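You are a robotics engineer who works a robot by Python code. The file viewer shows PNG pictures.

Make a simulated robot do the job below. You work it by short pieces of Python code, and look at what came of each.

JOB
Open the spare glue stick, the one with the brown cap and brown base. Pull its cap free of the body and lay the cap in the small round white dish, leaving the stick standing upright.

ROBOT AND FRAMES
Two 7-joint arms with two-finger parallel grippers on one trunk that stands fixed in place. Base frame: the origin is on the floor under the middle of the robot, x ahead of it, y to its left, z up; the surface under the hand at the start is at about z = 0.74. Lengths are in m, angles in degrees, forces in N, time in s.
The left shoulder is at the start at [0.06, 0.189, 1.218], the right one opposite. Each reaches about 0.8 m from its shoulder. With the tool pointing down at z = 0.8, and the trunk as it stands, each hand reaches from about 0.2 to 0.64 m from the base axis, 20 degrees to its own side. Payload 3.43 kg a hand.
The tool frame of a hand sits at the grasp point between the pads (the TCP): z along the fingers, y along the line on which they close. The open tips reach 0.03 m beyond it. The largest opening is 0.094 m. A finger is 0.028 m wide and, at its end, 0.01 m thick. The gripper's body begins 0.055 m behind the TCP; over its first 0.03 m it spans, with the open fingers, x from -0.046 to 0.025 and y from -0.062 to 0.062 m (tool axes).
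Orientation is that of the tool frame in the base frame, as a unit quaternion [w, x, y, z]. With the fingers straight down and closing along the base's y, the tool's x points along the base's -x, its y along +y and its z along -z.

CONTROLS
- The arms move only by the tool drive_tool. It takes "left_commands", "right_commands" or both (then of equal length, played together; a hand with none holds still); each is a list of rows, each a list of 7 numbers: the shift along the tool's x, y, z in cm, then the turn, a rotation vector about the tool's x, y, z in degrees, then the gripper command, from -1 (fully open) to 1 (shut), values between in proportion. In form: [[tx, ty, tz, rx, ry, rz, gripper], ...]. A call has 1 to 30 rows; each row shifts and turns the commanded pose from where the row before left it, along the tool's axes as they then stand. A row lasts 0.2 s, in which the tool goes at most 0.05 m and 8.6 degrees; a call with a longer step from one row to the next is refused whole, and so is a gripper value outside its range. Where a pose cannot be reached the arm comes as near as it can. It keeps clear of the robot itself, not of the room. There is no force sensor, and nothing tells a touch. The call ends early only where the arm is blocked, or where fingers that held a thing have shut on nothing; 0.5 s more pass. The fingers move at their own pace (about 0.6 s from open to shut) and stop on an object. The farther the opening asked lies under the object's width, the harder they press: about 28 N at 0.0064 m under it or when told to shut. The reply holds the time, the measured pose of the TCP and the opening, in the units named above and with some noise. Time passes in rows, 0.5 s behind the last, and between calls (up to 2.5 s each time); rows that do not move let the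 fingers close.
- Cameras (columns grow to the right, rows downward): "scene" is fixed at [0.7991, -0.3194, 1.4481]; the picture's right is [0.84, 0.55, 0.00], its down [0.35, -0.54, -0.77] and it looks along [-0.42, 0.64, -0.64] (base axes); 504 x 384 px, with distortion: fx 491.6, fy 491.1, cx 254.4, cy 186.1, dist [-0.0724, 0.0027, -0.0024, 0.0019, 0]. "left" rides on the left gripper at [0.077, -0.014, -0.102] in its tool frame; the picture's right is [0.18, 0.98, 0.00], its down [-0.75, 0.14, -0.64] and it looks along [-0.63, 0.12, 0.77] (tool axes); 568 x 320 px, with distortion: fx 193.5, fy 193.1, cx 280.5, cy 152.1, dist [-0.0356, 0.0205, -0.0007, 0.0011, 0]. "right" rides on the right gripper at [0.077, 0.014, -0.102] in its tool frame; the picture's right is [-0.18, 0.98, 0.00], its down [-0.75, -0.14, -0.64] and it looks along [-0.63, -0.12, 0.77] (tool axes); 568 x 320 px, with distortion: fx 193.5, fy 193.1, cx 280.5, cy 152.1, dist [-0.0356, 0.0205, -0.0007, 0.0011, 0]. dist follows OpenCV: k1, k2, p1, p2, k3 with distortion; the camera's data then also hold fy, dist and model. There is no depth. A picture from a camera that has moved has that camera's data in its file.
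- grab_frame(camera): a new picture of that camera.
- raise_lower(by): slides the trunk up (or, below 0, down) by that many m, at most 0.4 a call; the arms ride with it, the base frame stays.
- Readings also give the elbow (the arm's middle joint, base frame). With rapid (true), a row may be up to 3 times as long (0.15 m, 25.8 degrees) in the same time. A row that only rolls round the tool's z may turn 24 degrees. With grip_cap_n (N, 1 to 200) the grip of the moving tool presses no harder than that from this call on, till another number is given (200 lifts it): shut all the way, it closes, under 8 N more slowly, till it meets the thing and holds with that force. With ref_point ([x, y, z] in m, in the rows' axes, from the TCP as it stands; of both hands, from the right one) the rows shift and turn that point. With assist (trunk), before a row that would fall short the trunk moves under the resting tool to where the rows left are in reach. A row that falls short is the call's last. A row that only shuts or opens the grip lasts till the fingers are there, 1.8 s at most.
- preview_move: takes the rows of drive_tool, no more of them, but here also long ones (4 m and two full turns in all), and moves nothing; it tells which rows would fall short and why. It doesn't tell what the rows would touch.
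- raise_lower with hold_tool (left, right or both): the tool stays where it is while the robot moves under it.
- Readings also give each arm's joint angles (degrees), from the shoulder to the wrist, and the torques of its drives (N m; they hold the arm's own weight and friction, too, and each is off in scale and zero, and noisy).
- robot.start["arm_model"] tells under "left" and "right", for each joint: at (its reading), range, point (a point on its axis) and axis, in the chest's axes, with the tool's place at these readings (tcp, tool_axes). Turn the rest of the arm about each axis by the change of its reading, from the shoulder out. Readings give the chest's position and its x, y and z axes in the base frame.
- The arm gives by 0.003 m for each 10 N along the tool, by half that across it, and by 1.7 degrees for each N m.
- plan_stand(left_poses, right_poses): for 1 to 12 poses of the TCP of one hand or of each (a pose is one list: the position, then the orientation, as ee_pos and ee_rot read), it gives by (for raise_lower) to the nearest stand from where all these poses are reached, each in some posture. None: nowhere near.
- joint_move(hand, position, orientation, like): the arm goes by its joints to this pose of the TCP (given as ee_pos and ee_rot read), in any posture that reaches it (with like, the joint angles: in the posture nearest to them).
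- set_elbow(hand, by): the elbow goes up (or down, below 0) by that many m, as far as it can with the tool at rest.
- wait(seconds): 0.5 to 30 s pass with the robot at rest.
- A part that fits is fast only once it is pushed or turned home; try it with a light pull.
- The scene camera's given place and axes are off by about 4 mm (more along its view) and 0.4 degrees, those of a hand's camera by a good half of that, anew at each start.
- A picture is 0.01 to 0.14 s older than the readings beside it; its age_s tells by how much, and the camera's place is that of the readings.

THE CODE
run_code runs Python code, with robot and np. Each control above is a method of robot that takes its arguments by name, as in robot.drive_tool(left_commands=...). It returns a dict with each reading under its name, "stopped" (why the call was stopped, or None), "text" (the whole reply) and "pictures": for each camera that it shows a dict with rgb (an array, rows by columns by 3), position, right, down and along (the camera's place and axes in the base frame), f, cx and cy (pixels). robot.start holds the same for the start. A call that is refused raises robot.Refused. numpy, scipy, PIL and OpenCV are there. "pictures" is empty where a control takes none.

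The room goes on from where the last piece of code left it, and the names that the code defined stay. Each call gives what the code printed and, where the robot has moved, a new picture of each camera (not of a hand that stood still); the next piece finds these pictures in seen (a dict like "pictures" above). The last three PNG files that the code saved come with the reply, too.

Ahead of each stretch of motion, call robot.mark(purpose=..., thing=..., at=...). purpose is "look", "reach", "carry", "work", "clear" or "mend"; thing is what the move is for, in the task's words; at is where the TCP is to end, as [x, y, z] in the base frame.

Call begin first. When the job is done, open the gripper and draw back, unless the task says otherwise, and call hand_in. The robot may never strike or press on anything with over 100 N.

Request:
begin()

```text
The code runs in /workdir/runs/start0.
time_s: 0.0
left_ee_pos: [0.4244, 0.3831, 1.0832]
left_ee_rot: [-0.002, 0.0, 1.0, 0.0]
left_gripper_width: 0.0938
left_joint angles: [28.1, 31.1, 3.5, 102.7, 0.0, 42.7, -28.1]
left_joint torques: [-0.24, -8.24, -11.7, -4.35, -0.16, 0.08, -0.07]
left_elbow: [0.2378, 0.284, 1.4657]
right_ee_pos: [0.4898, -0.1254, 0.9951]
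right_ee_rot: [-0.001, 0.0, 1.0, 0.001]
right_gripper_width: 0.094
right_joint angles: [-8.3, 30.1, 34.4, 77.3, 0.0, 38.1, 8.3]
right_joint torques: [-0.23, -18.79, -14.12, -5.72, -0.01, -0.02, -0.03]
right_elbow: [0.2954, -0.156, 1.3931]
trunk travel left (down, up): [-0.79, 0.2]
chest position: [0.0022, 0.0004, 1.2183]
chest axes: [[1.0, -0.0002, -0.0019], [0.0002, 1.0, -0.0008], [0.0019, 0.0008, 1.0]]
at 0 s; pictures: scene, right, left
```

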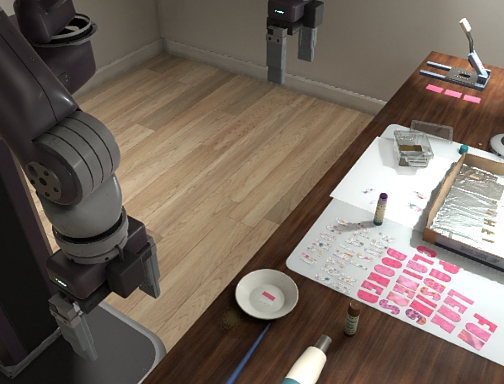

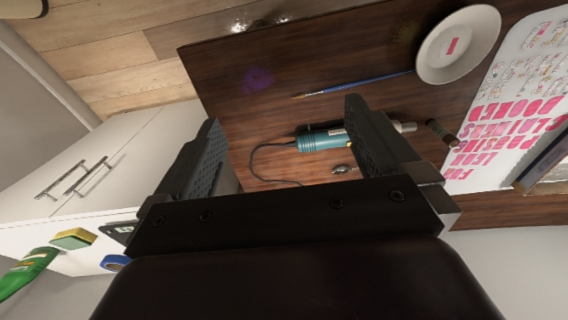

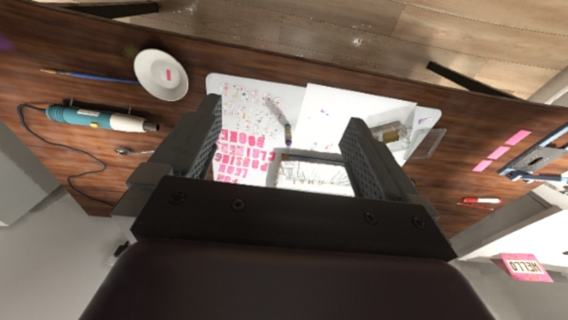

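```python
from PIL import Image
import cv2, json
print(robot.start.keys())
P=robot.start['pictures']
for k,v in P.items():
    print(k,{a:b for a,b in v.items() if a!='rgb'})
def crop(p,box,s,name):
    im=Image.fromarray(p['rgb']).crop(box); im=im.resize((int(im.width*s),int(im.height*s)),Image.BICUBIC); im.save(name)
crop(P['scene'],(210,170,420,384),5,'a.png')
crop(P['right'],(370,0,540,200),5,'b.png')
crop(P['left'],(90,30,330,210),5,'c.png')
print(robot.start['arm_model'])
```

```text
dict_keys(['stopped', 'text', 'time_s', 'left_ee_pos', 'left_ee_rot', 'left_gripper_width', 'left_joint angles', 'left_joint torques', 'left_elbow', 'right_ee_pos', 'right_ee_rot', 'right_gripper_width', 'right_joint angles', 'right_joint torques', 'right_elbow', 'trunk travel left (down, up)', 'chest position', 'chest axes', 'pictures', 'arm_model'])
scene {'position': array([ 0.7991, -0.3194,  1.4481]), 'right': array([0.8374, 0.5465, 0.    ]), 'down': array([ 0.3495, -0.5355, -0.7688]), 'along': array([-0.4202,  0.6438, -0.6395]), 'f': 491.6, 'cx': 254.4, 'cy': 186.1, 'fy': 491.1, 'dist': array([-0.0724,  0.0027, -0.0024,  0.0019,  0.    ]), 'model': 'radial', 'age_s': 0.127}
right {'position': array([ 0.4126, -0.1106,  1.098 ]), 'right': array([ 0.1855,  0.9827, -0.0017]), 'down': array([ 0.7544, -0.1413,  0.6411]), 'along': array([ 0.6297, -0.1202, -0.7675]), 'f': 193.5, 'cx': 280.5, 'cy': 152.1, 'fy': 193.1, 'dist': array([-0.0356,  0.0205, -0.0007,  0.0011,  0.    ]), 'model': 'radial', 'age_s': 0.097}
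left {'position': array([0.347 , 0.3674, 1.1855]), 'right': array([-0.1839,  0.983 , -0.0021]), 'down': array([0.7544, 0.1425, 0.6407]), 'along': array([ 0.6301,  0.1161, -0.7679]), 'f': 193.5, 'cx': 280.5, 'cy': 152.1, 'fy': 193.1, 'dist': array([-0.0356,  0.0205, -0.0007,  0.0011,  0.    ]), 'model': 'radial', 'age_s': 0.123}
{'left': {'at': [28.1, 31.1, 3.46, 102.65, 0.03, 42.75, -28.14], 'range': [[-129.0, 129.0], [-18.0, 155.0], [-26.0, 95.0], [2.0, 147.0], [-164.0, 164.0], [-115.0, 55.0], [-172.0, 172.0]], 'point': [[0.0579, 0.188, -0.0993], [0.0577, 0.1879, 0.0007], [0.1298, 0.2264, 0.1368], [0.2342, 0.2822, 0.2481], [0.3086, 0.3219, 0.2083], [0.4191, 0.3809, 0.0736], [0.4192, 0.3809, 0.0036]], 'axis': [[-0.0019, -0.0008, 1.0], [-0.471, 0.8821, -0.0002], [-0.471, 0.8821, -0.0002], [-0.471, 0.8821, -0.0002], [-0.6006, -0.3205, 0.7325], [-0.4714, 0.8819, -0.0006], [-0.0027, -0.0008, 1.0]], 'slides': [False, False, False, False, False, False, False], 'tcp': [0.4196, 0.381, -0.1314], 'tool_axes': [[-1.0, 0.0002, -0.0027], [0.0002, 1.0, 0.0008], [0.0027, 0.0008, -1.0]]}, 'right': {'at': [-8.32, 30.05, 34.4, 77.34, -0.01, 38.15, 8.33], 'range': [[-129.0, 129.0], [-18.0, 155.0], [-26.0, 95.0], [2.0, 147.0], [-164.0, 164.0], [-115.0, 55.0], [-172.0, 172.0]], 'point': [[0.0579, -0.1897, -0.0996], [0.0577, -0.1898, 0.0004], [0.1361, -0.1784, 0.1379], [0.2926, -0.1555, 0.1754], [0.3726, -0.1438, 0.129], [0.4854, -0.1272, -0.0153], [0.4856, -0.1272, -0.0853]], 'axis': [[0.0019, 0.0008, -1.0], [-0.1447, 0.9895, 0.0005], [-0.1447, 0.9895, 0.0005], [-0.1447, 0.9895, 0.0005], [0.6134, 0.0901, -0.7846], [-0.1448, 0.9895, 0.0004], [0.0028, 0.0008, -1.0]], 'slides': [False, False, False, False, False, False, False], 'tcp': [0.486, -0.1271, -0.2203], 'tool_axes': [[-1.0, 0.0001, -0.0028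], [0.0001, 1.0, 0.0008], [0.0028, 0.0008, -1.0]]}}
at 0 s; pictures: a.png, b.png, c.png
```

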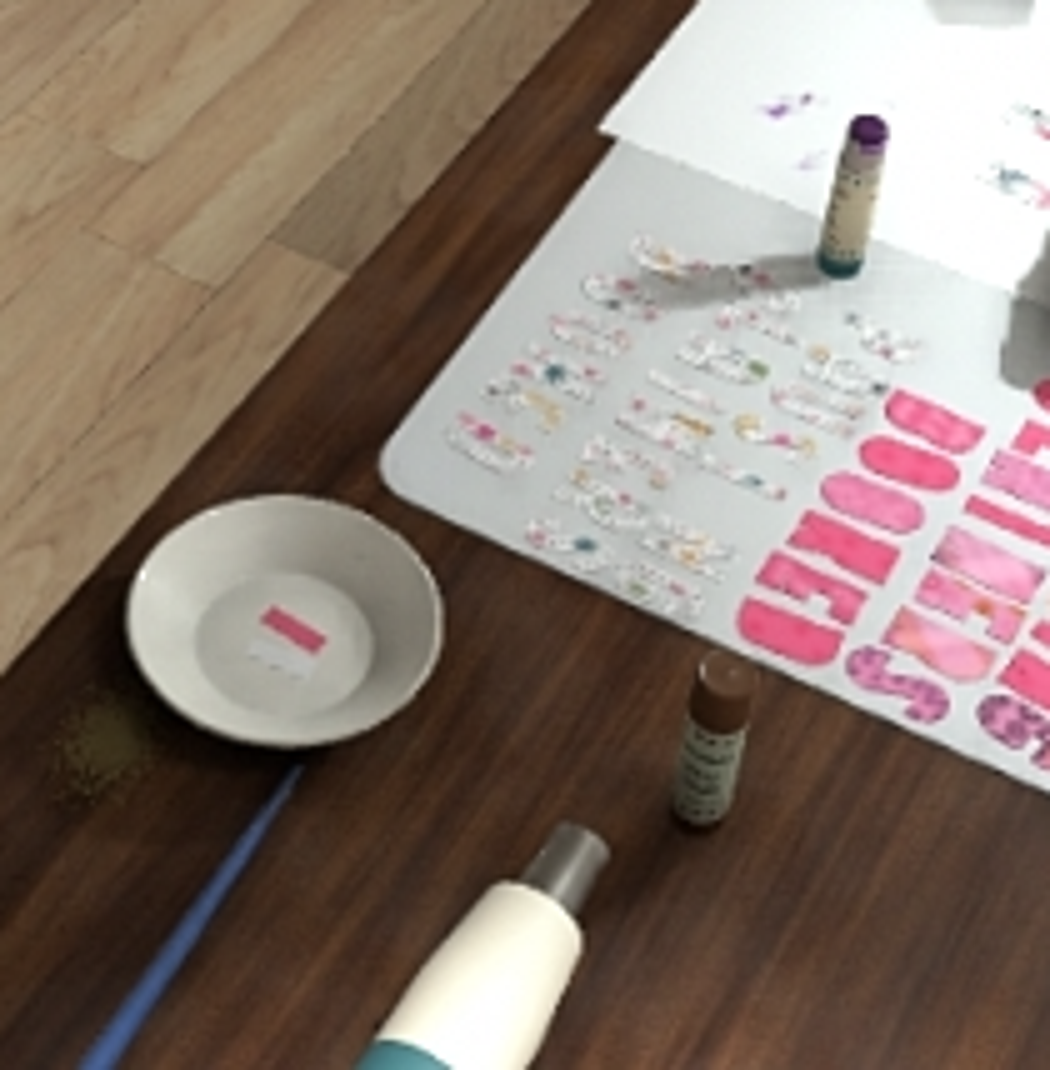

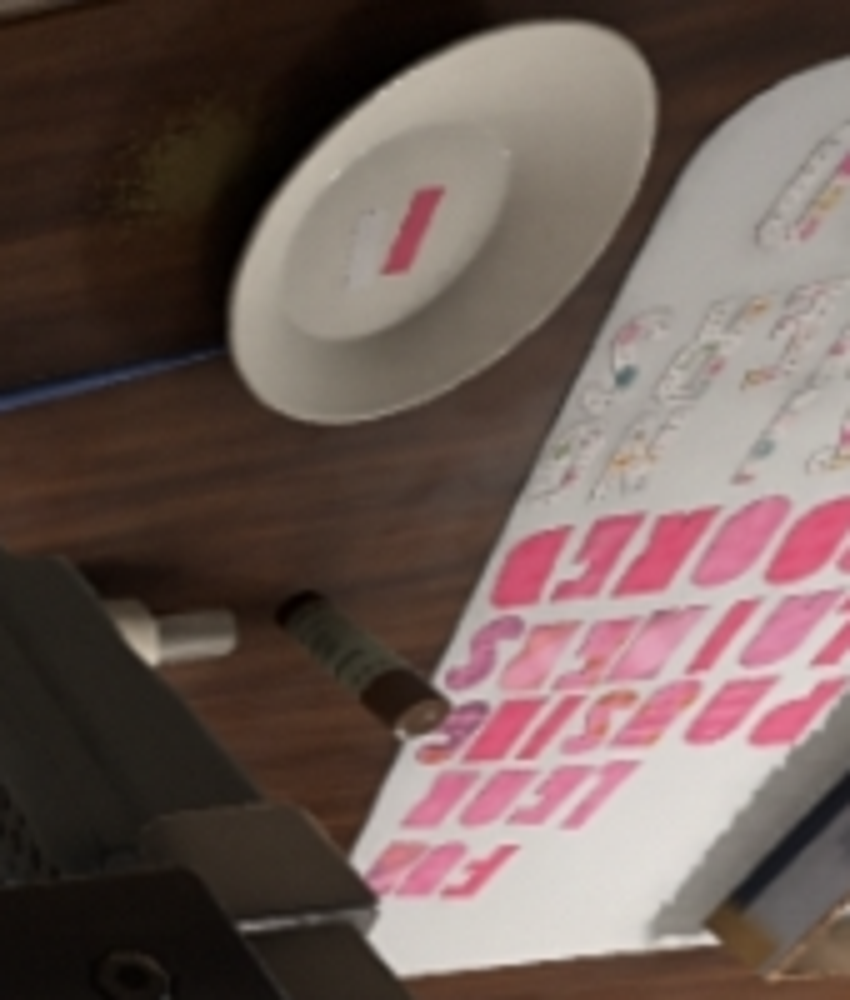

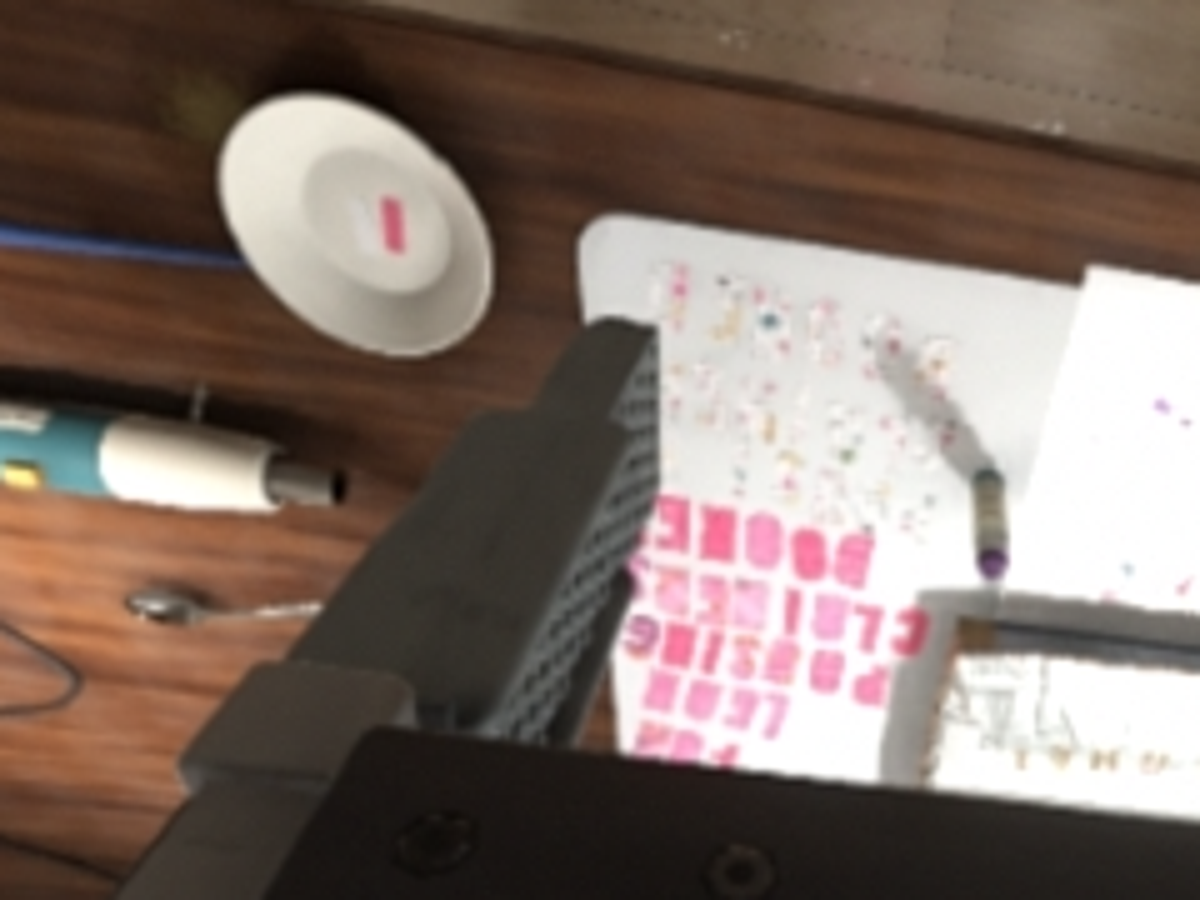

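```python
from scipy.spatial.transform import Rotation as Rot
def Kof(p): return np.array([[p['f'],0,p['cx']],[0,p.get('fy',p['f']),p['cy']],[0,0,1.]])
def ray(p,uv):
    n=cv2.undistortPointsIter(np.array([[uv]],float),Kof(p),np.array(p['dist'],float),None,None,(3,100,1e-9))[0,0]
    d=n[0]*np.array(p['right'])+n[1]*np.array(p['down'])+np.array(p['along'])
    return np.array(p['position']),d/np.linalg.norm(d)
def onz(p,uv,z):
    o,d=ray(p,uv); return o+d*(z-o[2])/d[2]
def proj(p,X):
    X=np.atleast_2d(np.array(X,float))-p['position']
    Xc=X@np.array([p['right'],p['down'],p['along']]).T
    return cv2.projectPoints(Xc,np.zeros(3),np.zeros(3),Kof(p),np.array(p['dist'],float))[0][:,0]
def tri(*obs):
    A=np.zeros((3,3));b=np.zeros(3);rs=[]
    for p,uv in obs:
        o,d=ray(p,uv);M=np.eye(3)-np.outer(d,d);A+=M;b+=M@o;rs.append((o,M))
    X=np.linalg.solve(A,b)
    return X,[round(float(np.linalg.norm(M@(X-o))),4) for o,M in rs]
np.set_printoptions(precision=4,suppress=True)
S,R,L=P['scene'],P['right'],P['left']
a=lambda u,v:(210+u/5-.5,170+v/5-.5)
b=lambda u,v:(370+u/5-.5,v/5-.5)
c=lambda u,v:(90+u/5-.5,30+v/5-.5)
print('cap top',tri((S,a(728,675)),(R,b(424,717))))
print('pink in dish',tri((S,a(293,630)),(R,b(413,230)),(L,c(393,224))))
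print('nozzle',tri((S,a(583,840)),(R,b(234,632)),(L,c(338,486))))
print('purple top',tri((S,a(868,127)),(L,c(992,565))))
print('teal star',tri((S,a(584,545)),(R,b(625,376))))
print('teal star2',tri((S,a(553,372)),(L,c(768,320))))
print('D',tri((S,a(790,632)),(R,b(533,568))))
print('base',onz(S,a(698,812),.74),onz(R,b(298,610),.74))
for u in [(128,610),(443,615),(285,494),(290,748)]: print('rim',onz(S,a(*u),.77))
crop(P['scene'],(330,290,380,345),18,'a.png')
crop(P['right'],(415,105,470,155),18,'b.png')
crop(P['scene'],(0,0,504,384),2.5,'c.png')
```

```text
cap top (array([0.6755, 0.1571, 0.8216]), [0.0014, 0.0014])
pink in dish (array([0.5273, 0.1459, 0.7516]), [0.003, 0.0012, 0.002])
nozzle (array([0.6565, 0.109 , 0.7783]), [0.0034, 0.0024, 0.0012])
purple top (array([0.6134, 0.433 , 0.8184]), [0.0024, 0.0024])
teal star (array([0.5929, 0.2365, 0.7496]), [0.0014, 0.0014])
teal star2 (array([0.544 , 0.3119, 0.7454]), [0.0026, 0.0026])
D (array([0.6716, 0.2428, 0.7473]), [0.0017, 0.0017])
base [0.675  0.1601 0.74  ] [0.6809 0.1629 0.74  ]
rim [0.4809 0.1072 0.77  ]
rim [0.5727 0.1645 0.77  ]
rim [0.4983 0.1811 0.77  ]
rim [0.5576 0.0897 0.77  ]
at 0 s; pictures: a.png, b.png, c.png
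```

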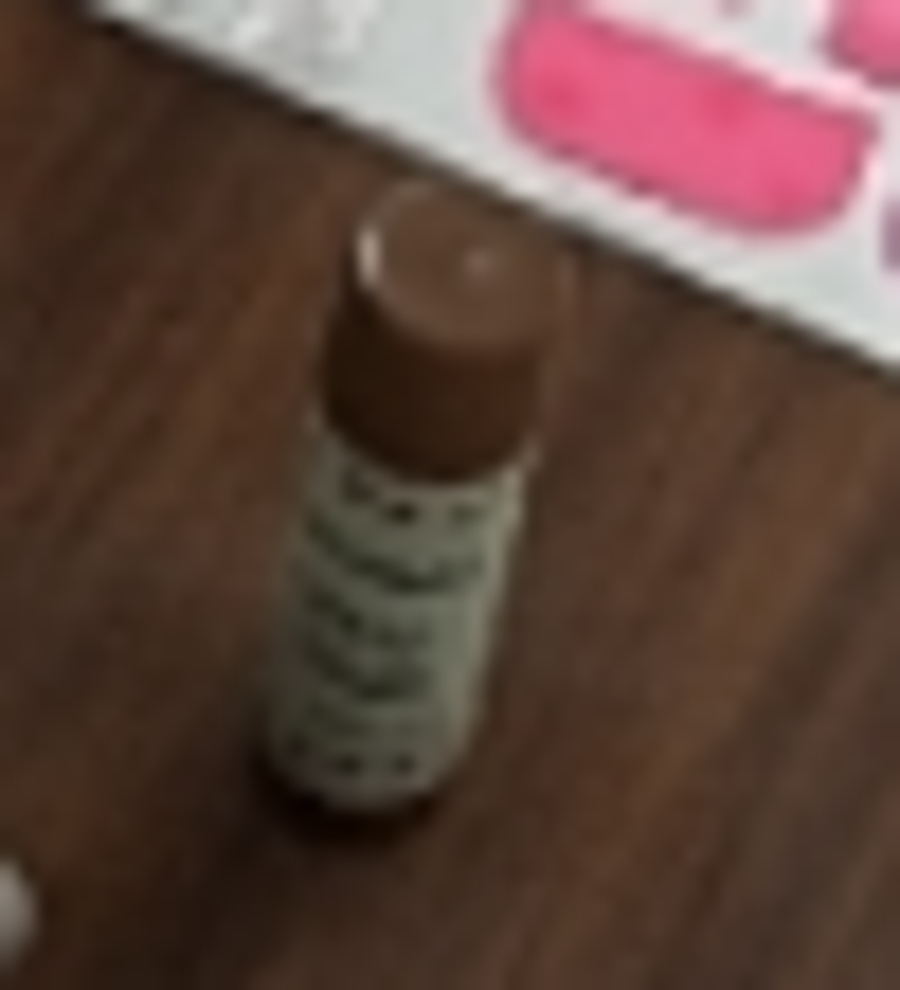

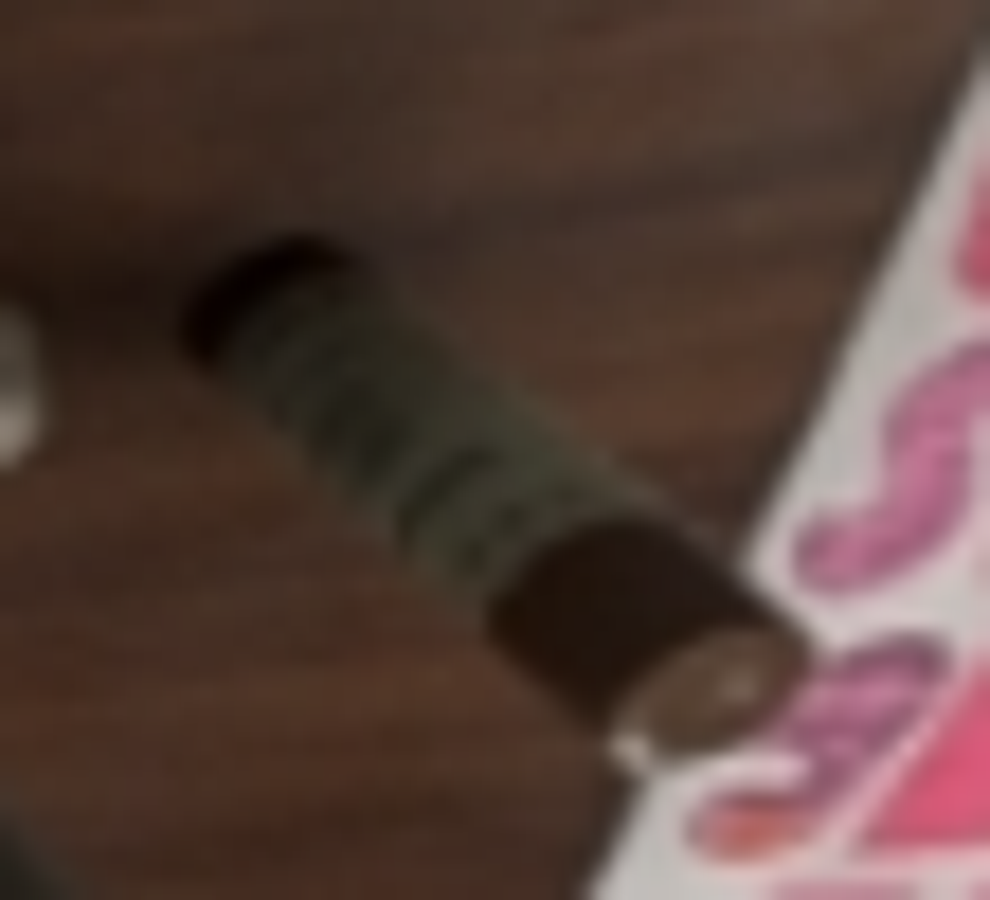

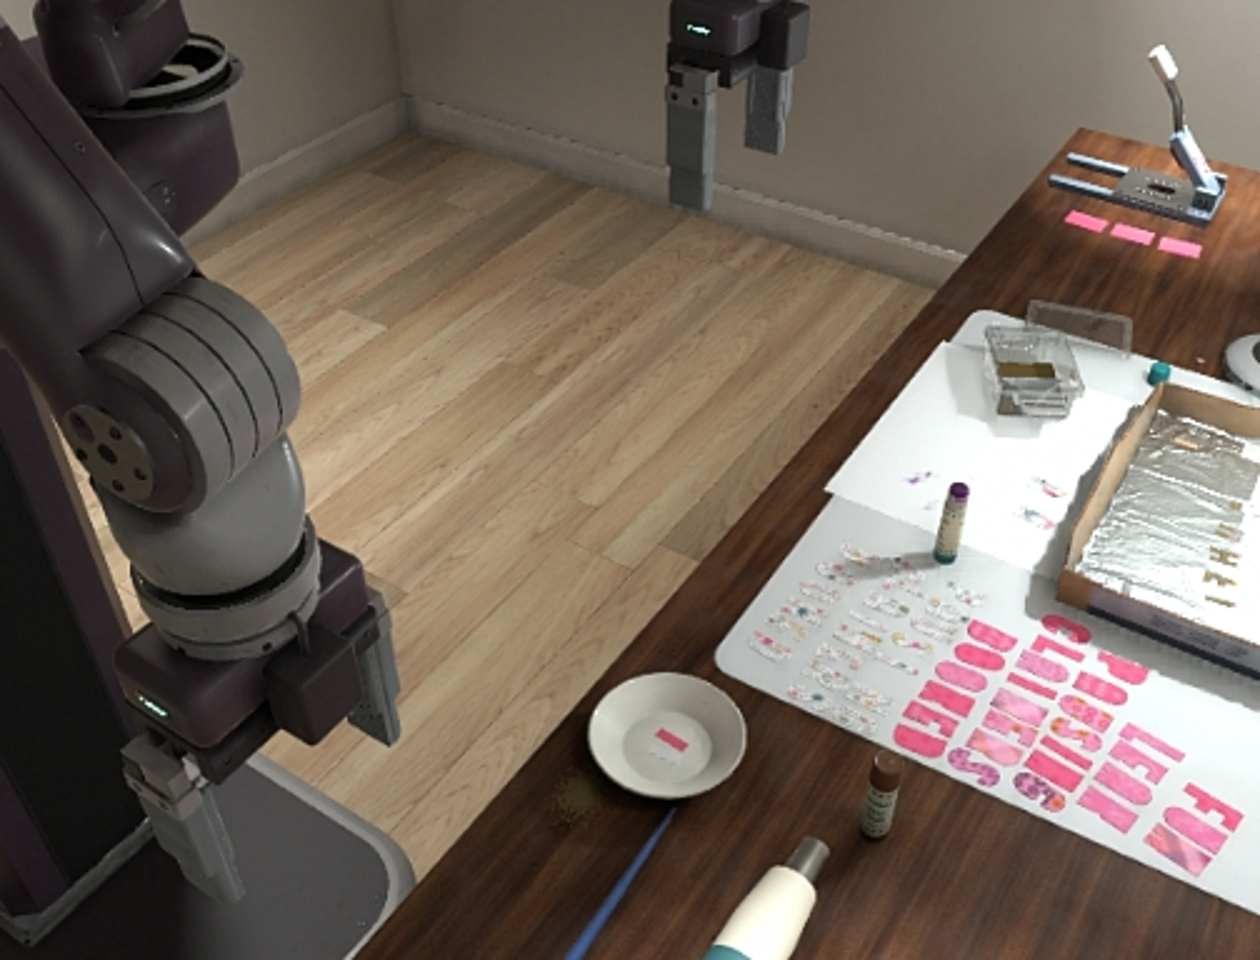

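```python
from scipy.optimize import least_squares
from scipy.spatial.transform import Slerp
def q2R(q): return Rot.from_quat([q[1],q[2],q[3],q[0]])
def R2q(r): q=r.as_quat(); return [float(q[3]),float(q[0]),float(q[1]),float(q[2])]
def ori(head,th,top):
    h,t=np.radians([head,th]); z=np.array([np.cos(h)*np.cos(t),np.sin(h)*np.cos(t),-np.sin(t)])
    y=np.array([-np.sin(h),np.cos(h),0.])*(-1 if top else 1)
    return Rot.from_matrix(np.c_[np.cross(y,z),y,z])
def avg(cam,n=8):
    ps=[robot.grab_frame(camera=cam)['pictures'][cam] for i in range(n)]
    p=dict(ps[-1]); p['rgb']=np.mean([q['rgb'].astype(float) for q in ps],0).round().astype(np.uint8)
    for k in ['position','right','down','along']: p[k]=np.mean([q[k] for q in ps],0)
    return p
def circ(c,r,z,n=60):
    t=np.linspace(0,2*np.pi,n); return np.c_[c[0]+r*np.cos(t),c[1]+r*np.sin(t),np.full(n,z)]
def over(p,box,s,name,curves=(),gam=1.):
    im=Image.fromarray((255*(p['rgb']/255.)**gam).astype(np.uint8)).crop(box); im=np.array(im.resize((int(im.width*s),int(im.height*s)),Image.BICUBIC))
    for cu in curves:
        uv=(proj(p,cu)+.5-np.array(box[:2]))*s
        cv2.polylines(im,[uv.round().astype(np.int32)],False,(0,255,255),1,cv2.LINE_AA)
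    Image.fromarray(im).save(name)
st=np.array([0.6755,0.157])
cs=[circ(st,.01,z) for z in (.744,.752,.801,.8216)]
over(S,(330,290,380,345),16,'a.png',cs,.6); over(R,(415,105,470,155),16,'b.png',cs,.6)
# dish rim fit
def rimpts(p,seed,thr):
    g=p['rgb'].astype(float).min(2); m=(g>thr).astype(np.uint8)
    m=cv2.morphologyEx(m,cv2.MORPH_OPEN,np.ones((3,3),np.uint8))
    n,l=cv2.connectedComponents(m); mm=(l==l[seed[1],seed[0]]).astype(np.uint8)
    return max(cv2.findContours(mm,cv2.RETR_EXTERNAL,cv2.CHAIN_APPROX_NONE)[0],key=len)[:,0].astype(float)
obs=[(S,rimpts(S,(255,285),80)),(R,rimpts(R,(470,30),65)),(L,rimpts(L,(150,65),100))]
def res(x): return np.concatenate([[np.linalg.norm(onz(p,u,x[2])[:2]-x[:2])-x[3] for u in pts[::4]] for p,pts in obs])
f=least_squares(res,[.527,.14,.77,.055],loss='soft_l1',f_scale=.002); print('dish',f.x,np.std(f.fun),[len(o[1]) for o in obs])
RL=ori(-75,23,True); RR=ori(40,45,False)
pL=np.r_[st,.773]-.018*RL.as_matrix()[:,2]
pR=np.r_[st,.804]-RR.apply([.014,0,.03])
pD=np.array([.527,.142,.753])-RR.apply([.014,0,.03])
print(pL,pR,pD)
print(robot.plan_stand(left_poses=[list(pL)+R2q(RL),list(pL-.07*RL.as_matrix()[:,2])+R2q(RL)],right_poses=[list(pR)+R2q(RR),list(pR+[0,0,.05])+R2q(RR),list(pD)+R2q(RR)]))
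```

```text
dish [0.5288 0.1396 0.7683 0.0537] 0.001726919677551475 [159, 225, 147]
[0.6712 0.173  0.78  ] [0.6668 0.1497 0.8351] [0.5183 0.1347 0.7841]
{'stopped': None, 'text': 'by: None', 'by': None, 'pictures': {}}
at 0 s; pictures: scene, a.png, b.png
```

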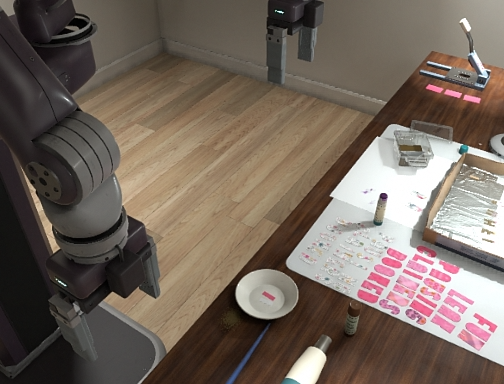

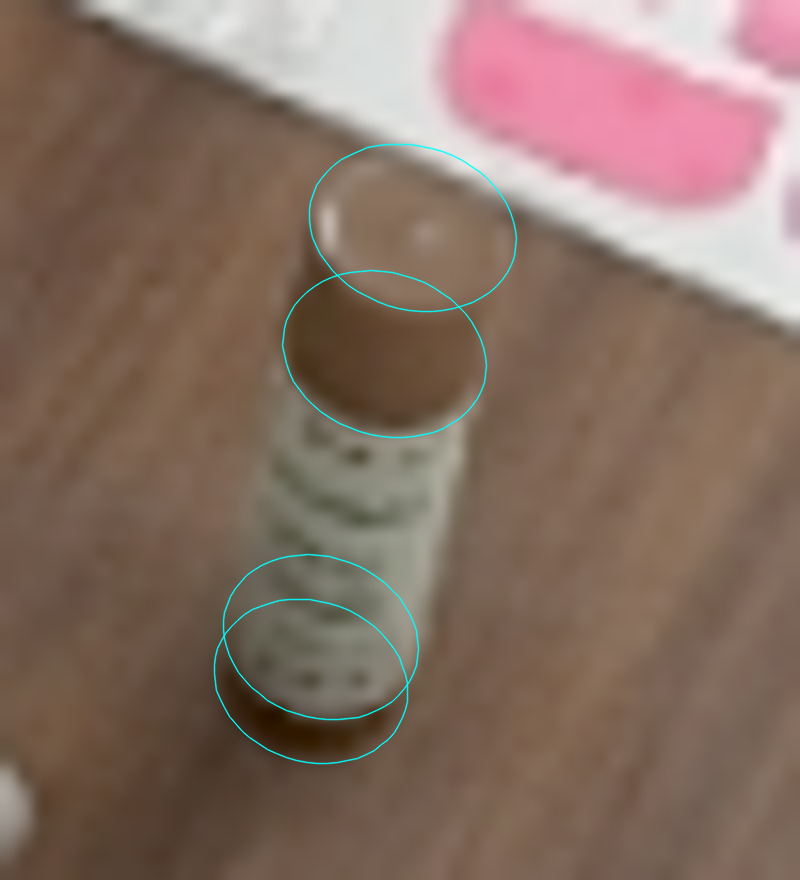

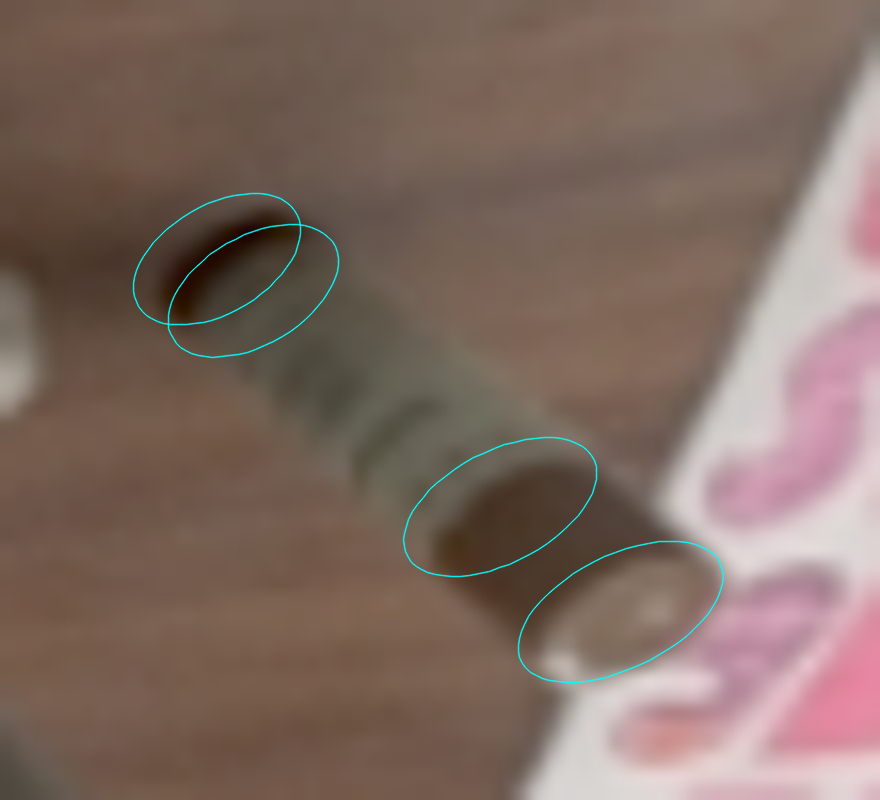

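```python
AM=robot.start['arm_model']; CP=np.array(robot.start['chest position']); CA=np.array(robot.start['chest axes']).T
def fk(h,q,dz=0,pts=False):
    m=AM[h]; Rm=np.eye(3); t=np.zeros(3); ps=[]
    for i in range(7):
        p=np.array(m['point'][i]); ax=np.array(m['axis'][i]); ax=ax/np.linalg.norm(ax)
        ps.append(CA@(Rm@p+t)+CP+[0,0,dz])
        Ri=cv2.Rodrigues(ax*np.radians(q[i]-m['at'][i]))[0]
        t=t+Rm@(p-Ri@p); Rm=Rm@Ri
    pos=CA@(Rm@np.array(m['tcp'])+t)+CP+[0,0,dz]; Rt=CA@Rm@np.array(m['tool_axes']).T
    return (pos,Rt,np.array(ps)) if pts else (pos,Rt)
def ik(h,p,r,dz,q0,w=1e-5):
    rg=np.array(AM[h]['range']); Rm=r.as_matrix(); q0=np.clip(q0,rg[:,0]+.1,rg[:,1]-.1)
    def e(q):
        a,b=fk(h,q,dz); return np.r_[a-p,.2*Rot.from_matrix(b@Rm.T).as_rotvec(),w*(q-q0)]
    s=least_squares(e,q0,bounds=(rg[:,0],rg[:,1]),max_nfev=60); return s.x,np.linalg.norm(s.fun[:6])
print(fk('left',AM['left']['at'])[0])
for dz in (-.15,-.25):
  for hd in (-30,-45,-55,-65):
    r=ori(hd,24,True); p=np.r_[st,.773]-.018*r.as_matrix()[:,2]
    for q0 in ([20,70,30,40,-80,-60,-100],[20,70,30,40,80,-60,100],[20,70,30,40,80,40,100],[20,70,30,40,-80,40,-100]):
        q,e=ik('left',p,r,dz,np.array(q0,float))
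        if e<.002: print('L',dz,hd,q.round(0),round(e,4))
  for hd,th in ((30,35),(30,45),(40,35),(40,45),(50,35)):
    r=ori(hd,th,False); p=np.r_[st,.804]-r.apply([.014,0,.03])
    q,e=ik('right',p,r,dz,np.array([-25,70,20,30,0,10,0.])); print('R',dz,hd,th,q.round(0),round(e,4))
```

```text
[0.4216 0.3812 1.0858]
L -0.15 -30 [   9.   56.   54.   38.  -57.  -43. -150.] 0.0
L -0.15 -30 [  9.  54.  69.  16. 115.  40.  40.] 0.0
L -0.15 -30 [   9.   54.   66.   22.  -63.  -41. -143.] 0.0
L -0.15 -45 [  13.   67.   40.   34.  -82.  -52. -137.] 0.0
L -0.15 -45 [13. 66. 48. 23. 95. 51. 48.] 0.0
L -0.15 -45 [  13.   66.   43.   31.  -82.  -52. -136.] 0.0
L -0.15 -55 [  15.   77.   28.   29.  -95.  -60. -129.] 0.0
L -0.15 -55 [  15.   78.   27.   30.  -95.  -60. -129.] 0.0
L -0.15 -65 [  16.   97.    6.   20. -106.  -70. -118.] 0.0
L -0.15 -65 [  16.   97.    4.   23. -106.  -70. -119.] 0.0
R -0.15 30 35 [-29.  62.  30.  40.  -6.  -7.   5.] 0.0
R -0.15 30 45 [-29.  67.  23.  34.   3.  12.  -3.] 0.0
R -0.15 40 35 [-26.  62.  53.   2.  54.  14. -62.] 0.0
R -0.15 40 45 [-26.  67.  34.  15.  26.  22. -34.] 0.0
R -0.15 50 35 [-22.  67.  46.   2.  61.  26. -75.] 0.0
L -0.25 -30 [   9.   37.   54.   51.  -61.  -41. -144.] 0.0
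L -0.25 -30 [  9.  32.  71.  33. 111.  38.  45.] 0.0
L -0.25 -30 [   9.   33.   65.   40.  -66.  -39. -139.] 0.0
L -0.25 -45 [  13.   48.   42.   47.  -84.  -51. -133.] 0.0
L -0.25 -45 [13. 45. 51. 38. 93. 51. 52.] 0.0
L -0.25 -45 [  13.   47.   44.   45.  -85.  -51. -132.] 0.0
L -0.25 -55 [  15.   57.   34.   41.  -97.  -60. -126.] 0.0
L -0.25 -55 [  15.   58.   32.   42.  -96.  -60. -126.] 0.0
L -0.25 -65 [  16.   70.   23.   31. -106.  -70. -119.] 0.0
L -0.25 -65 [  16.   70.   19.   35. -106.  -70. -120.] 0.0
R -0.25 30 35 [-29.  44.  41.  35.  10.   4. -10.] 0.0
R -0.25 30 45 [-29.  54.  22.  39.   2.  19.  -2.] 0.0
R -0.25 40 35 [-26.  46.  59.   4.  36.  20. -42.] 0.0
R -0.25 40 45 [-26.  54.  29.  30.  23.  26. -30.] 0.0
R -0.25 50 35 [-22.  51.  53.   2.  48.  31. -60.] 0.0
at 0 s; pictures: none, as the robot has not moved
```

```python
DZ=-.16
RL=ori(-55,24,True); RR=ori(36,43,False)
zL=RL.as_matrix()[:,2]; zR=RR.as_matrix()[:,2]
pL=np.r_[st,.773]-.018*zL; preL=pL-.07*zL+[0,0,.01]
pR=np.r_[st,.804]-RR.apply([.014,0,.03])
pD=np.array([.528,.14,.753])-RR.apply([.014,0,.03])
print(robot.plan_stand(left_poses=[list(pL)+R2q(RL),list(preL)+R2q(RL)],right_poses=[list(pR)+R2q(RR),list(pR+[0,0,.05])+R2q(RR),list(pD)+R2q(RR)])['text'])
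qL,e=ik('left',preL,RL,DZ,np.array([15,65,28,45,-95,-60,-129.]));print(qL,e)
print(ik('left',pL,RL,DZ,qL))
for p in (pR,pR+[0,0,.05],pD): print(ik('right',p,RR,DZ,np.array([-25,60,25,40,0,15,0.])))
q0=np.array(AM['left']['at'])
for s in np.linspace(0,1,11):
    p,r,ps=fk('left',q0+(qL-q0)*s,DZ,True); print(round(s,1),p,r[:,2],ps[5])
for hd in (-42,-45,-48):
    r=ori(hd,24,True); z=r.as_matrix()[:,2]
    for d in (.018,.088): print(hd,d,ik('left',np.r_[st,.773]-d*z,r,DZ,np.array([15,60,35,40,95,50,50.])))
```

```text
by: -0.3
[  22.1516   62.9993   30.4209   46.4402  -96.842   -63.7608 -135.5251] 4.2782537068779496e-07
(array([  15.2219,   76.3342,   23.1911,   36.8714,  -93.7689,  -59.4732,
       -131.127 ]), np.float64(1.470534534916594e-06))
(array([-27.41  ,  62.0504,  36.9144,  19.7456,  23.5781,  15.8704,
       -28.6649]), np.float64(7.721546502008464e-06))
(array([-27.4099,  54.9258,  34.2289,  28.0921,  21.6833,  17.2215,
       -26.6885]), np.float64(6.620902474060695e-06))
(array([-34.8051,  39.241 ,  49.2313,  65.4402,  -2.4792, -20.9325,
         1.4908]), np.float64(2.7049376944413214e-06))
0.0 [0.4216 0.3812 0.9258] [ 0.0008 -0.     -1.    ] [0.4215 0.3813 1.1308]
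0.1 [0.4644 0.4193 0.9117] [ 0.1243  0.1652 -0.9784] [0.4389 0.3855 1.1123]
0.2 [0.5115 0.4452 0.9036] [ 0.2757  0.2757 -0.9209] [0.455  0.3887 1.0924]
0.3 [0.5597 0.4561 0.899 ] [ 0.4398  0.3188 -0.8396] [0.4696 0.3908 1.0712]
0.4 [0.605  0.4511 0.8955] [ 0.5977  0.2895 -0.7476] [0.4826 0.3917 1.0489]
0.5 [0.6433 0.4309 0.8909] [ 0.7296  0.1913 -0.6566] [0.4939 0.3916 1.0256]
0.6 [0.6707 0.3979 0.8835] [ 0.8167  0.0357 -0.576 ] [0.5033 0.3905 1.0017]
0.7 [0.684  0.3557 0.8722] [ 0.8445 -0.1592 -0.5113] [0.5109 0.3883 0.9771]
0.8 [0.6815 0.3092 0.857 ] [ 0.8045 -0.3707 -0.464 ] [0.5166 0.3852 0.9523]
0.9 [0.6628 0.2634 0.8387] [ 0.6955 -0.5747 -0.4313] [0.5203 0.3811 0.9272]
1.0 [0.6294 0.2229 0.8188] [ 0.524  -0.7483 -0.4067] [0.5219 0.3762 0.9023]
-42 0.018 (array([ 12.7627,  62.4491,  41.8347,  38.8749, 103.4265,  50.0897,
        39.6612]), np.float64(1.1977141653713308e-06))
-42 0.088 (array([ 19.5461,  48.919 ,  49.7907,  49.8095, 101.1954,  54.9563,
        34.0969]), np.float64(1.8910795722509824e-06))
-45 0.018 (array([13.4625, 65.018 , 38.7637, 37.8569, 98.9351, 52.0095, 42.141 ]), np.float64(6.557513028606801e-07))
-45 0.088 (array([20.0159, 46.3728, 69.949 , 20.2752, 90.0687, 55.    , 48.7659]), np.float64(0.00322646951615228))
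-48 0.018 (array([14.0813, 67.7613, 35.6976, 36.4022, 94.6006, 54.0738, 44.687 ]), np.float64(4.858666301816772e-07))
-48 0.088 (array([20.0223, 48.9258, 58.0382, 32.9898, 90.0117, 55.    , 44.7615]), np.float64(0.010406452602379237))
at 0 s; pictures: scene
```

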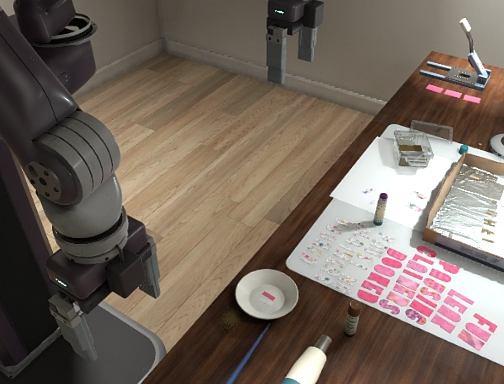

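```python
def ps_(h,p,r): return robot.plan_stand(**{h+'_poses':[list(map(float,p))+R2q(r)]})['by']
print('L',ps_('left',pL,RL),ps_('left',preL,RL))
print('R',ps_('right',pR,RR),ps_('right',pD,RR))
for hd,th in ((30,43),(30,38),(36,38),(33,35),(30,30)):
    r=ori(hd,th,False); print(hd,th,ps_('right',np.r_[st,.804]-r.apply([.014,0,.03]),r))
for hd in (-45,-50):
    r=ori(hd,24,True); print(hd,ps_('left',np.r_[st,.773]-.018*r.as_matrix()[:,2],r))
```

```text
L -0.3 -0.3
R -0.2 -0.1
30 43 -0.2
30 38 -0.2
36 38 -0.2
33 35 -0.2
30 30 -0.3
-45 -0.3
-50 -0.3
at 0 s; pictures: scene
```

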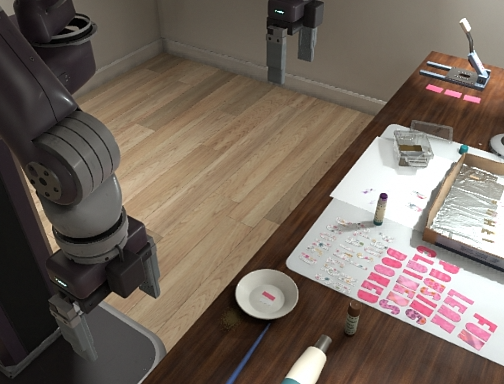

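```python
for d in (.12,.16,.18,.2,.22,.24,.26,.28):
    u=np.array([0,0,d]); print(d,ps_('left',pL+u,RL),ps_('left',preL+u,RL),ps_('right',pR+u,RR),ps_('right',pD+u,RR))
def row(p0,r0,p1,r1,g): return list(map(float,np.r_[r0.inv().apply(p1-p0)*100,(r0.inv()*r1).as_rotvec(degrees=True),g]))
s0=robot.start
for d in (.16,.2,.25):
    u=np.array([0,0,d])
    print(d,robot.preview_move(right_commands=[row(np.array(s0['right_ee_pos']),q2R(s0['right_ee_rot']),pR+u,RR,0)])['text'])
    print(d,robot.preview_move(left_commands=[row(np.array(s0['left_ee_pos']),q2R(s0['left_ee_rot']),preL+u,RL,0),row(preL,RL,pL,RL,0)])['text'])
```

```text
0.12 -0.2 -0.2 -0.1 0.0
0.16 -0.2 -0.1 -0.1 0.0
0.18 -0.1 -0.1 0.0 0.0
0.2 -0.1 -0.1 0.0 0.0
0.22 -0.1 -0.1 0.0 0.0
0.24 -0.1 -0.1 0.0 0.0
0.26 -0.1 0.0 0.0 0.0
0.28 0.0 0.0 0.0 0.0
0.16 every row is in reach
0.16 left hand would fall short: row 1, 2 (row 1: joint 6 at its end (1 is at the shoulder); short by 0.238 m and 114.0 degrees; another posture of the arm reaches the last pose; with assist the robot looks for a place from which the rows are in reach)
0.2 every row is in reach
0.2 left hand would fall short: row 1, 2 (row 1: joint 6 at its end (1 is at the shoulder); short by 0.231 m and 115.0 degrees; another posture of the arm reaches the last pose; with assist the robot looks for a place from which the rows are in reach)
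0.25 every row is in reach
0.25 left hand would fall short: row 1, 2 (row 1: joint 6 at its end (1 is at the shoulder); short by 0.227 m and 117.0 degrees; another posture of the arm reaches the last pose; with assist the robot looks for a place from which the rows are in reach)
at 0 s; pictures: scene
```

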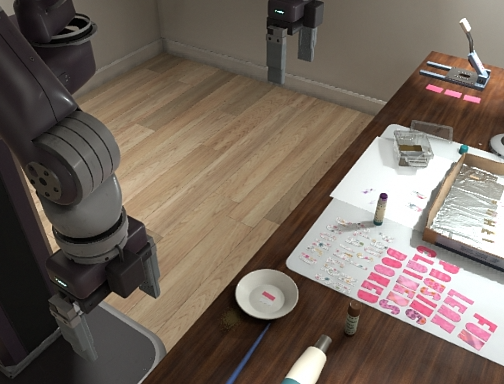

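```python
def rows_from(poses,g):
    gs=np.broadcast_to(g,(len(poses)-1,))
    return [row(*poses[i],*poses[i+1],gs[i]) for i in range(len(poses)-1)]
for dz in (-.16,-.18,-.28):
    qL,e=ik('left',preL,RL,dz,np.array([15,60,32,45,-95,-60,-129.]))
    poses=[(np.array(s0['left_ee_pos']),q2R(s0['left_ee_rot']))]
    for s in np.linspace(0,1,22)[1:]:
        p,r=fk('left',q0+(qL-q0)*s,0); poses.append((p,Rot.from_matrix(r)))
    poses.append((pL-[0,0,dz],RL))
    rw=rows_from(poses,0.)
    print(dz,qL,max(np.linalg.norm(r[3:6]) for r in rw),robot.preview_move(left_commands=rw))
```

```text
-0.16 [  22.1516   62.1671   33.0199   43.8928  -97.2229  -63.8562 -134.6619] 11.162005753325639 {'stopped': None, 'text': 'every row is in reach', 'every row is in reach': '', 'pictures': {}}
-0.18 [  22.1516   58.5232   33.6423   46.0775  -97.6291  -63.9643 -133.738 ] 11.15592310252892 {'stopped': None, 'text': 'every row is in reach', 'every row is in reach': '', 'pictures': {}}
-0.28 [  22.1518   44.0593   32.8025   54.5337 -100.8542  -65.0651 -126.2503] 11.116575388413542 {'stopped': None, 'text': 'every row is in reach', 'every row is in reach': '', 'pictures': {}}
at 0 s; pictures: scene
```

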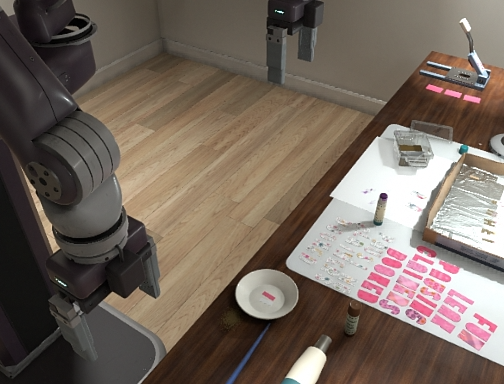

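```python
from scipy.spatial import cKDTree
def boxpts(x,y,z,d=.004):
    g=[np.linspace(a,b,max(2,int((b-a)/d)+1)) for a,b in (x,y,z)]
    G=np.stack(np.meshgrid(*g,indexing='ij'),-1); m=np.ones(G.shape[:3],bool); m[1:-1,1:-1,1:-1]=False; return G[m]
def hand(h,w):
    cy=.014 if h=='right' else -.014
    return np.vstack([boxpts((-.014,.014),(w/2,w/2+.012),(-.055,.03),.002),boxpts((-.014,.014),(-w/2-.012,-w/2),(-.055,.03),.002),
      boxpts((-.046,.025),(-.062,.062),(-.12,-.055)),boxpts((.02,.105),(cy-.025,cy+.025),(-.14,-.085)),boxpts((-.05,.05),(-.05,.05),(-.25,-.12))])
def cyl_d(X,c,r,top): return np.hypot(np.maximum(np.linalg.norm(X[:,:2]-c,axis=1)-r,0),np.maximum(X[:,2]-top,0)).min()
DZ=-.17
qL,e=ik('left',preL,RL,DZ,np.array([15,60,32,45,-95,-60,-129.]))
def lpose(s):
    q=q0+(qL-q0)*s; q[0]-=7*np.sin(np.pi*s**.8); q[1]-=2*np.sin(np.pi*s)
    p,r=fk('left',q,DZ); off=np.array(s0['left_ee_pos'])-fk('left',q0)[0]
    return p+off*(1-s),Rot.from_matrix(r)
ss=np.linspace(0,1,201); pp=[lpose(s) for s in ss]
ang=np.r_[0,np.cumsum([np.degrees((pp[i][1].inv()*pp[i+1][1]).magnitude()) for i in range(200)])]; print(ang[-1])
def prof(n,k=2):
    v=np.ones(n)
    for i in range(min(k,n//2)): v[i]=v[-1-i]=(i+1)/(k+1)
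    return np.r_[0,np.cumsum(v)]/v.sum()
N=int(np.ceil(ang[-1]/8.2))+2
Lp=[lpose(s) for s in np.interp(prof(N)*ang[-1],ang,ss)]
for p,r in Lp:
    X=r.apply(hand('left',.07))+p; print(p,round(cyl_d(X,[.613,.433],.01,.82),3),round(cyl_d(X,st,.01,.822),3),round(X[:,2].min(),3))
hR=np.array([np.cos(np.radians(36)),np.sin(np.radians(36)),0])
preR=pR-.07*hR+[0,0,.015]
for a_,b_ in ((preL,preR),(pL,preR),(pL,pR)):
    print('gap',cKDTree(RL.apply(hand('left',.02))+a_).query(RR.apply(hand('right',.04))+b_)[0].min())
print(N,robot.preview_move(left_commands=rows_from(Lp,0.))['text'])
print('box corner',onz(S,(424,228),.79),onz(S,(424,240),.746))
```

```text
227.0332032599461
[0.4244 0.3831 0.9132] 0.176 0.292 0.883
[0.4304 0.3839 0.912 ] 0.169 0.288 0.881
[0.4421 0.3873 0.9099] 0.154 0.282 0.877
[0.46   0.3926 0.9073] 0.132 0.273 0.871
[0.4784 0.3972 0.9055] 0.113 0.265 0.866
[0.4971 0.4009 0.9044] 0.096 0.258 0.862
[0.5159 0.4035 0.904 ] 0.084 0.251 0.859
[0.5347 0.4048 0.9041] 0.076 0.245 0.857
[0.5534 0.4049 0.9046] 0.075 0.239 0.856
[0.5716 0.4038 0.9054] 0.069 0.233 0.855
[0.5894 0.4013 0.9063] 0.057 0.228 0.855
[0.6063 0.3977 0.9073] 0.047 0.223 0.854
[0.6224 0.3928 0.9082] 0.041 0.217 0.854
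[0.6375 0.3869 0.9088] 0.042 0.211 0.853
[0.6513 0.3798 0.909 ] 0.048 0.203 0.853
[0.6637 0.3719 0.9088] 0.059 0.194 0.853
[0.6746 0.363  0.9079] 0.072 0.184 0.852
[0.6839 0.3534 0.9063] 0.082 0.173 0.852
[0.6914 0.3431 0.9039] 0.085 0.162 0.851
[0.697  0.3323 0.9006] 0.082 0.149 0.849
[0.7006 0.321  0.8964] 0.08 0.137 0.847
[0.702  0.3095 0.8911] 0.079 0.121 0.844
[0.7013 0.2978 0.8849] 0.076 0.103 0.84
[0.6983 0.2861 0.8777] 0.072 0.084 0.835
[0.6929 0.2744 0.8695] 0.068 0.065 0.83
[0.6851 0.263  0.8606] 0.063 0.048 0.824
[0.6749 0.252  0.8508] 0.058 0.034 0.817
[0.6622 0.2415 0.8405] 0.056 0.031 0.81
[0.647  0.2318 0.8297] 0.057 0.033 0.802
[0.6355 0.2257 0.8225] 0.054 0.042 0.797
[0.6294 0.2229 0.8188] 0.052 0.049 0.794
gap 0.039159108714867
gap 0.02569810369015636
gap 0.007203608048460703
30 every row is in reach
box corner [0.7069 0.4148 0.79  ] [0.7118 0.4307 0.746 ]
at 0 s; pictures: scene
```

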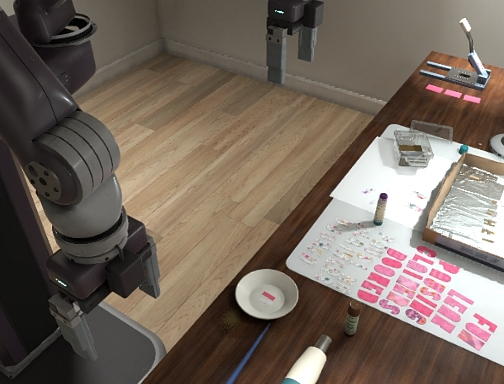

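```python
robot.mark(purpose='reach',thing='spare glue stick with the brown cap',at=[float(v) for v in pL])
o=robot.raise_lower(by=DZ); print(o['text'])
def cur(o,h): return np.array(o[h+'_ee_pos']),q2R(o[h+'_ee_rot'])
def line(a,b,ts):
    sl=Slerp([0,1],Rot.concatenate([a[1],b[1]])); return [(a[0]+(b[0]-a[0])*t,sl(min(1,t))) for t in ts]
dl=cur(o,'left')[0]-Lp[0][0]
Lp2=[cur(o,'left')]+[(p+dl*(1-i/N),r) for i,(p,r) in enumerate(Lp)][1:]
preR=pR-.08*hR+[0,0,.015]
ts=prof(N,4); Rp=[(p+[0,0,.012*np.sin(np.pi*t)],r) for t,(p,r) in zip(ts,line(cur(o,'right'),(preR,RR),ts))]
G=lambda w:1-2*w/.094
lr=rows_from(Lp2,np.interp(np.arange(N),[0,12],[-1,G(.044)])); rr=rows_from(Rp,np.interp(np.arange(N),[0,12],[-1,G(.038)]))
print(max(np.linalg.norm(r[3:6]) for r in lr))
print(robot.preview_move(left_commands=lr,right_commands=rr)['text'])
```

```text
time_s: 2.6
left_ee_pos: [0.4231, 0.3833, 0.9137]
left_ee_rot: [-0.002, 0.0, 1.0, -0.001]
left_gripper_width: 0.0938
left_joint angles: [28.1, 31.1, 3.6, 102.5, 0.0, 42.8, -28.1]
left_joint torques: [-0.38, -7.92, -11.22, -4.86, -0.21, 0.08, -0.06]
left_elbow: [0.2351, 0.2816, 1.2969]
right_ee_pos: [0.4894, -0.1243, 0.8248]
right_ee_rot: [-0.001, 0.0, 1.0, 0.0]
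right_gripper_width: 0.094
right_joint angles: [-8.4, 30.1, 34.6, 77.1, 0.0, 38.3, 8.4]
right_joint torques: [0.11, -18.17, -13.75, -6.08, 0.04, 0.05, 0.04]
right_elbow: [0.2946, -0.1533, 1.2231]
trunk travel left (down, up): [-0.62, 0.37]
chest position: [0.0018, 0.0001, 1.0487]
chest axes: [[1.0, 0.0, -0.0018], [0.0, 1.0, -0.0007], [0.0018, 0.0007, 1.0]]
8.108433603731019
every row is in reach
at 3 s; pictures: scene, right, left
```

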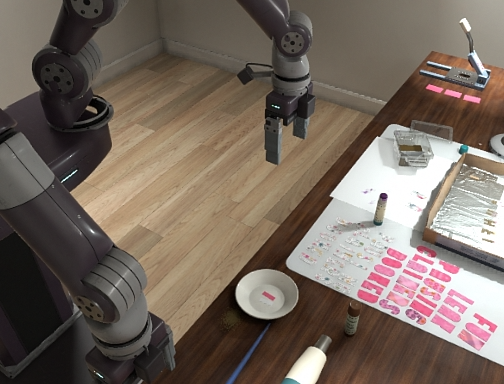

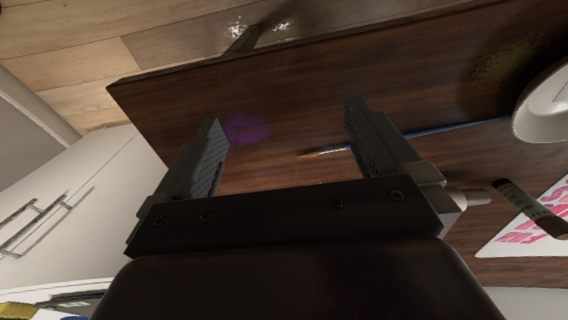

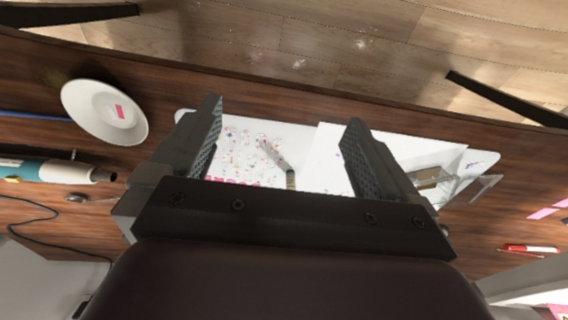

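```python
S1,R1,L1=avg('scene'),avg('right'),avg('left')
crop(S1,(225,40,335,175),7,'a.png')
robot.mark(purpose='reach',thing='spare glue stick: body (left hand) and brown cap (right hand)',at=[float(v) for v in preL])
o=robot.drive_tool(left_commands=lr,right_commands=rr); print(o['text'])
print(preL,R2q(RL),preR,R2q(RR))
```

```text
time_s: 9.8
left_ee_pos: [0.6284, 0.2217, 0.8191]
left_ee_rot: [0.252, 0.743, -0.389, 0.482]
left_gripper_width: 0.0441
left_joint angles: [21.9, 56.4, 40.3, 40.2, -98.2, -64.0, -132.5]
left_joint torques: [-0.26, -10.95, -13.65, -5.22, 0.41, -1.07, -0.12]
left_elbow: [0.325, 0.2943, 1.0777]
right_ee_pos: [0.5994, 0.0997, 0.8513]
right_ee_rot: [0.379, -0.286, 0.872, 0.124]
right_gripper_width: 0.0379
right_joint angles: [-25.6, 27.8, 69.7, 30.1, 52.7, 9.7, -59.6]
right_joint torques: [-0.3, -19.65, -16.07, -7.67, 0.14, -0.4, -0.01]
right_elbow: [0.2647, -0.0928, 1.1313]
left joints allow a turn about the tool's z of: [50.0, -310.0]
right joints allow a turn about the tool's z of: [330.0, -140.0]
trunk travel left (down, up): [-0.62, 0.37]
chest position: [0.0019, 0.0005, 1.0444]
chest axes: [[1.0, 0.0, -0.0023], [0.0, 1.0, -0.0011], [0.0023, 0.0011, 1.0]]
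[0.6294 0.2229 0.8188] [0.2514863191318558, 0.7439098792353229, -0.3872549717098378, 0.48310072423006184] [0.6008 0.1027 0.8497] [0.37923290036798085, -0.2833871478477568, 0.8721759595780906, 0.12322023878908835]
at 10 s; pictures: scene, right, left, a.png
```

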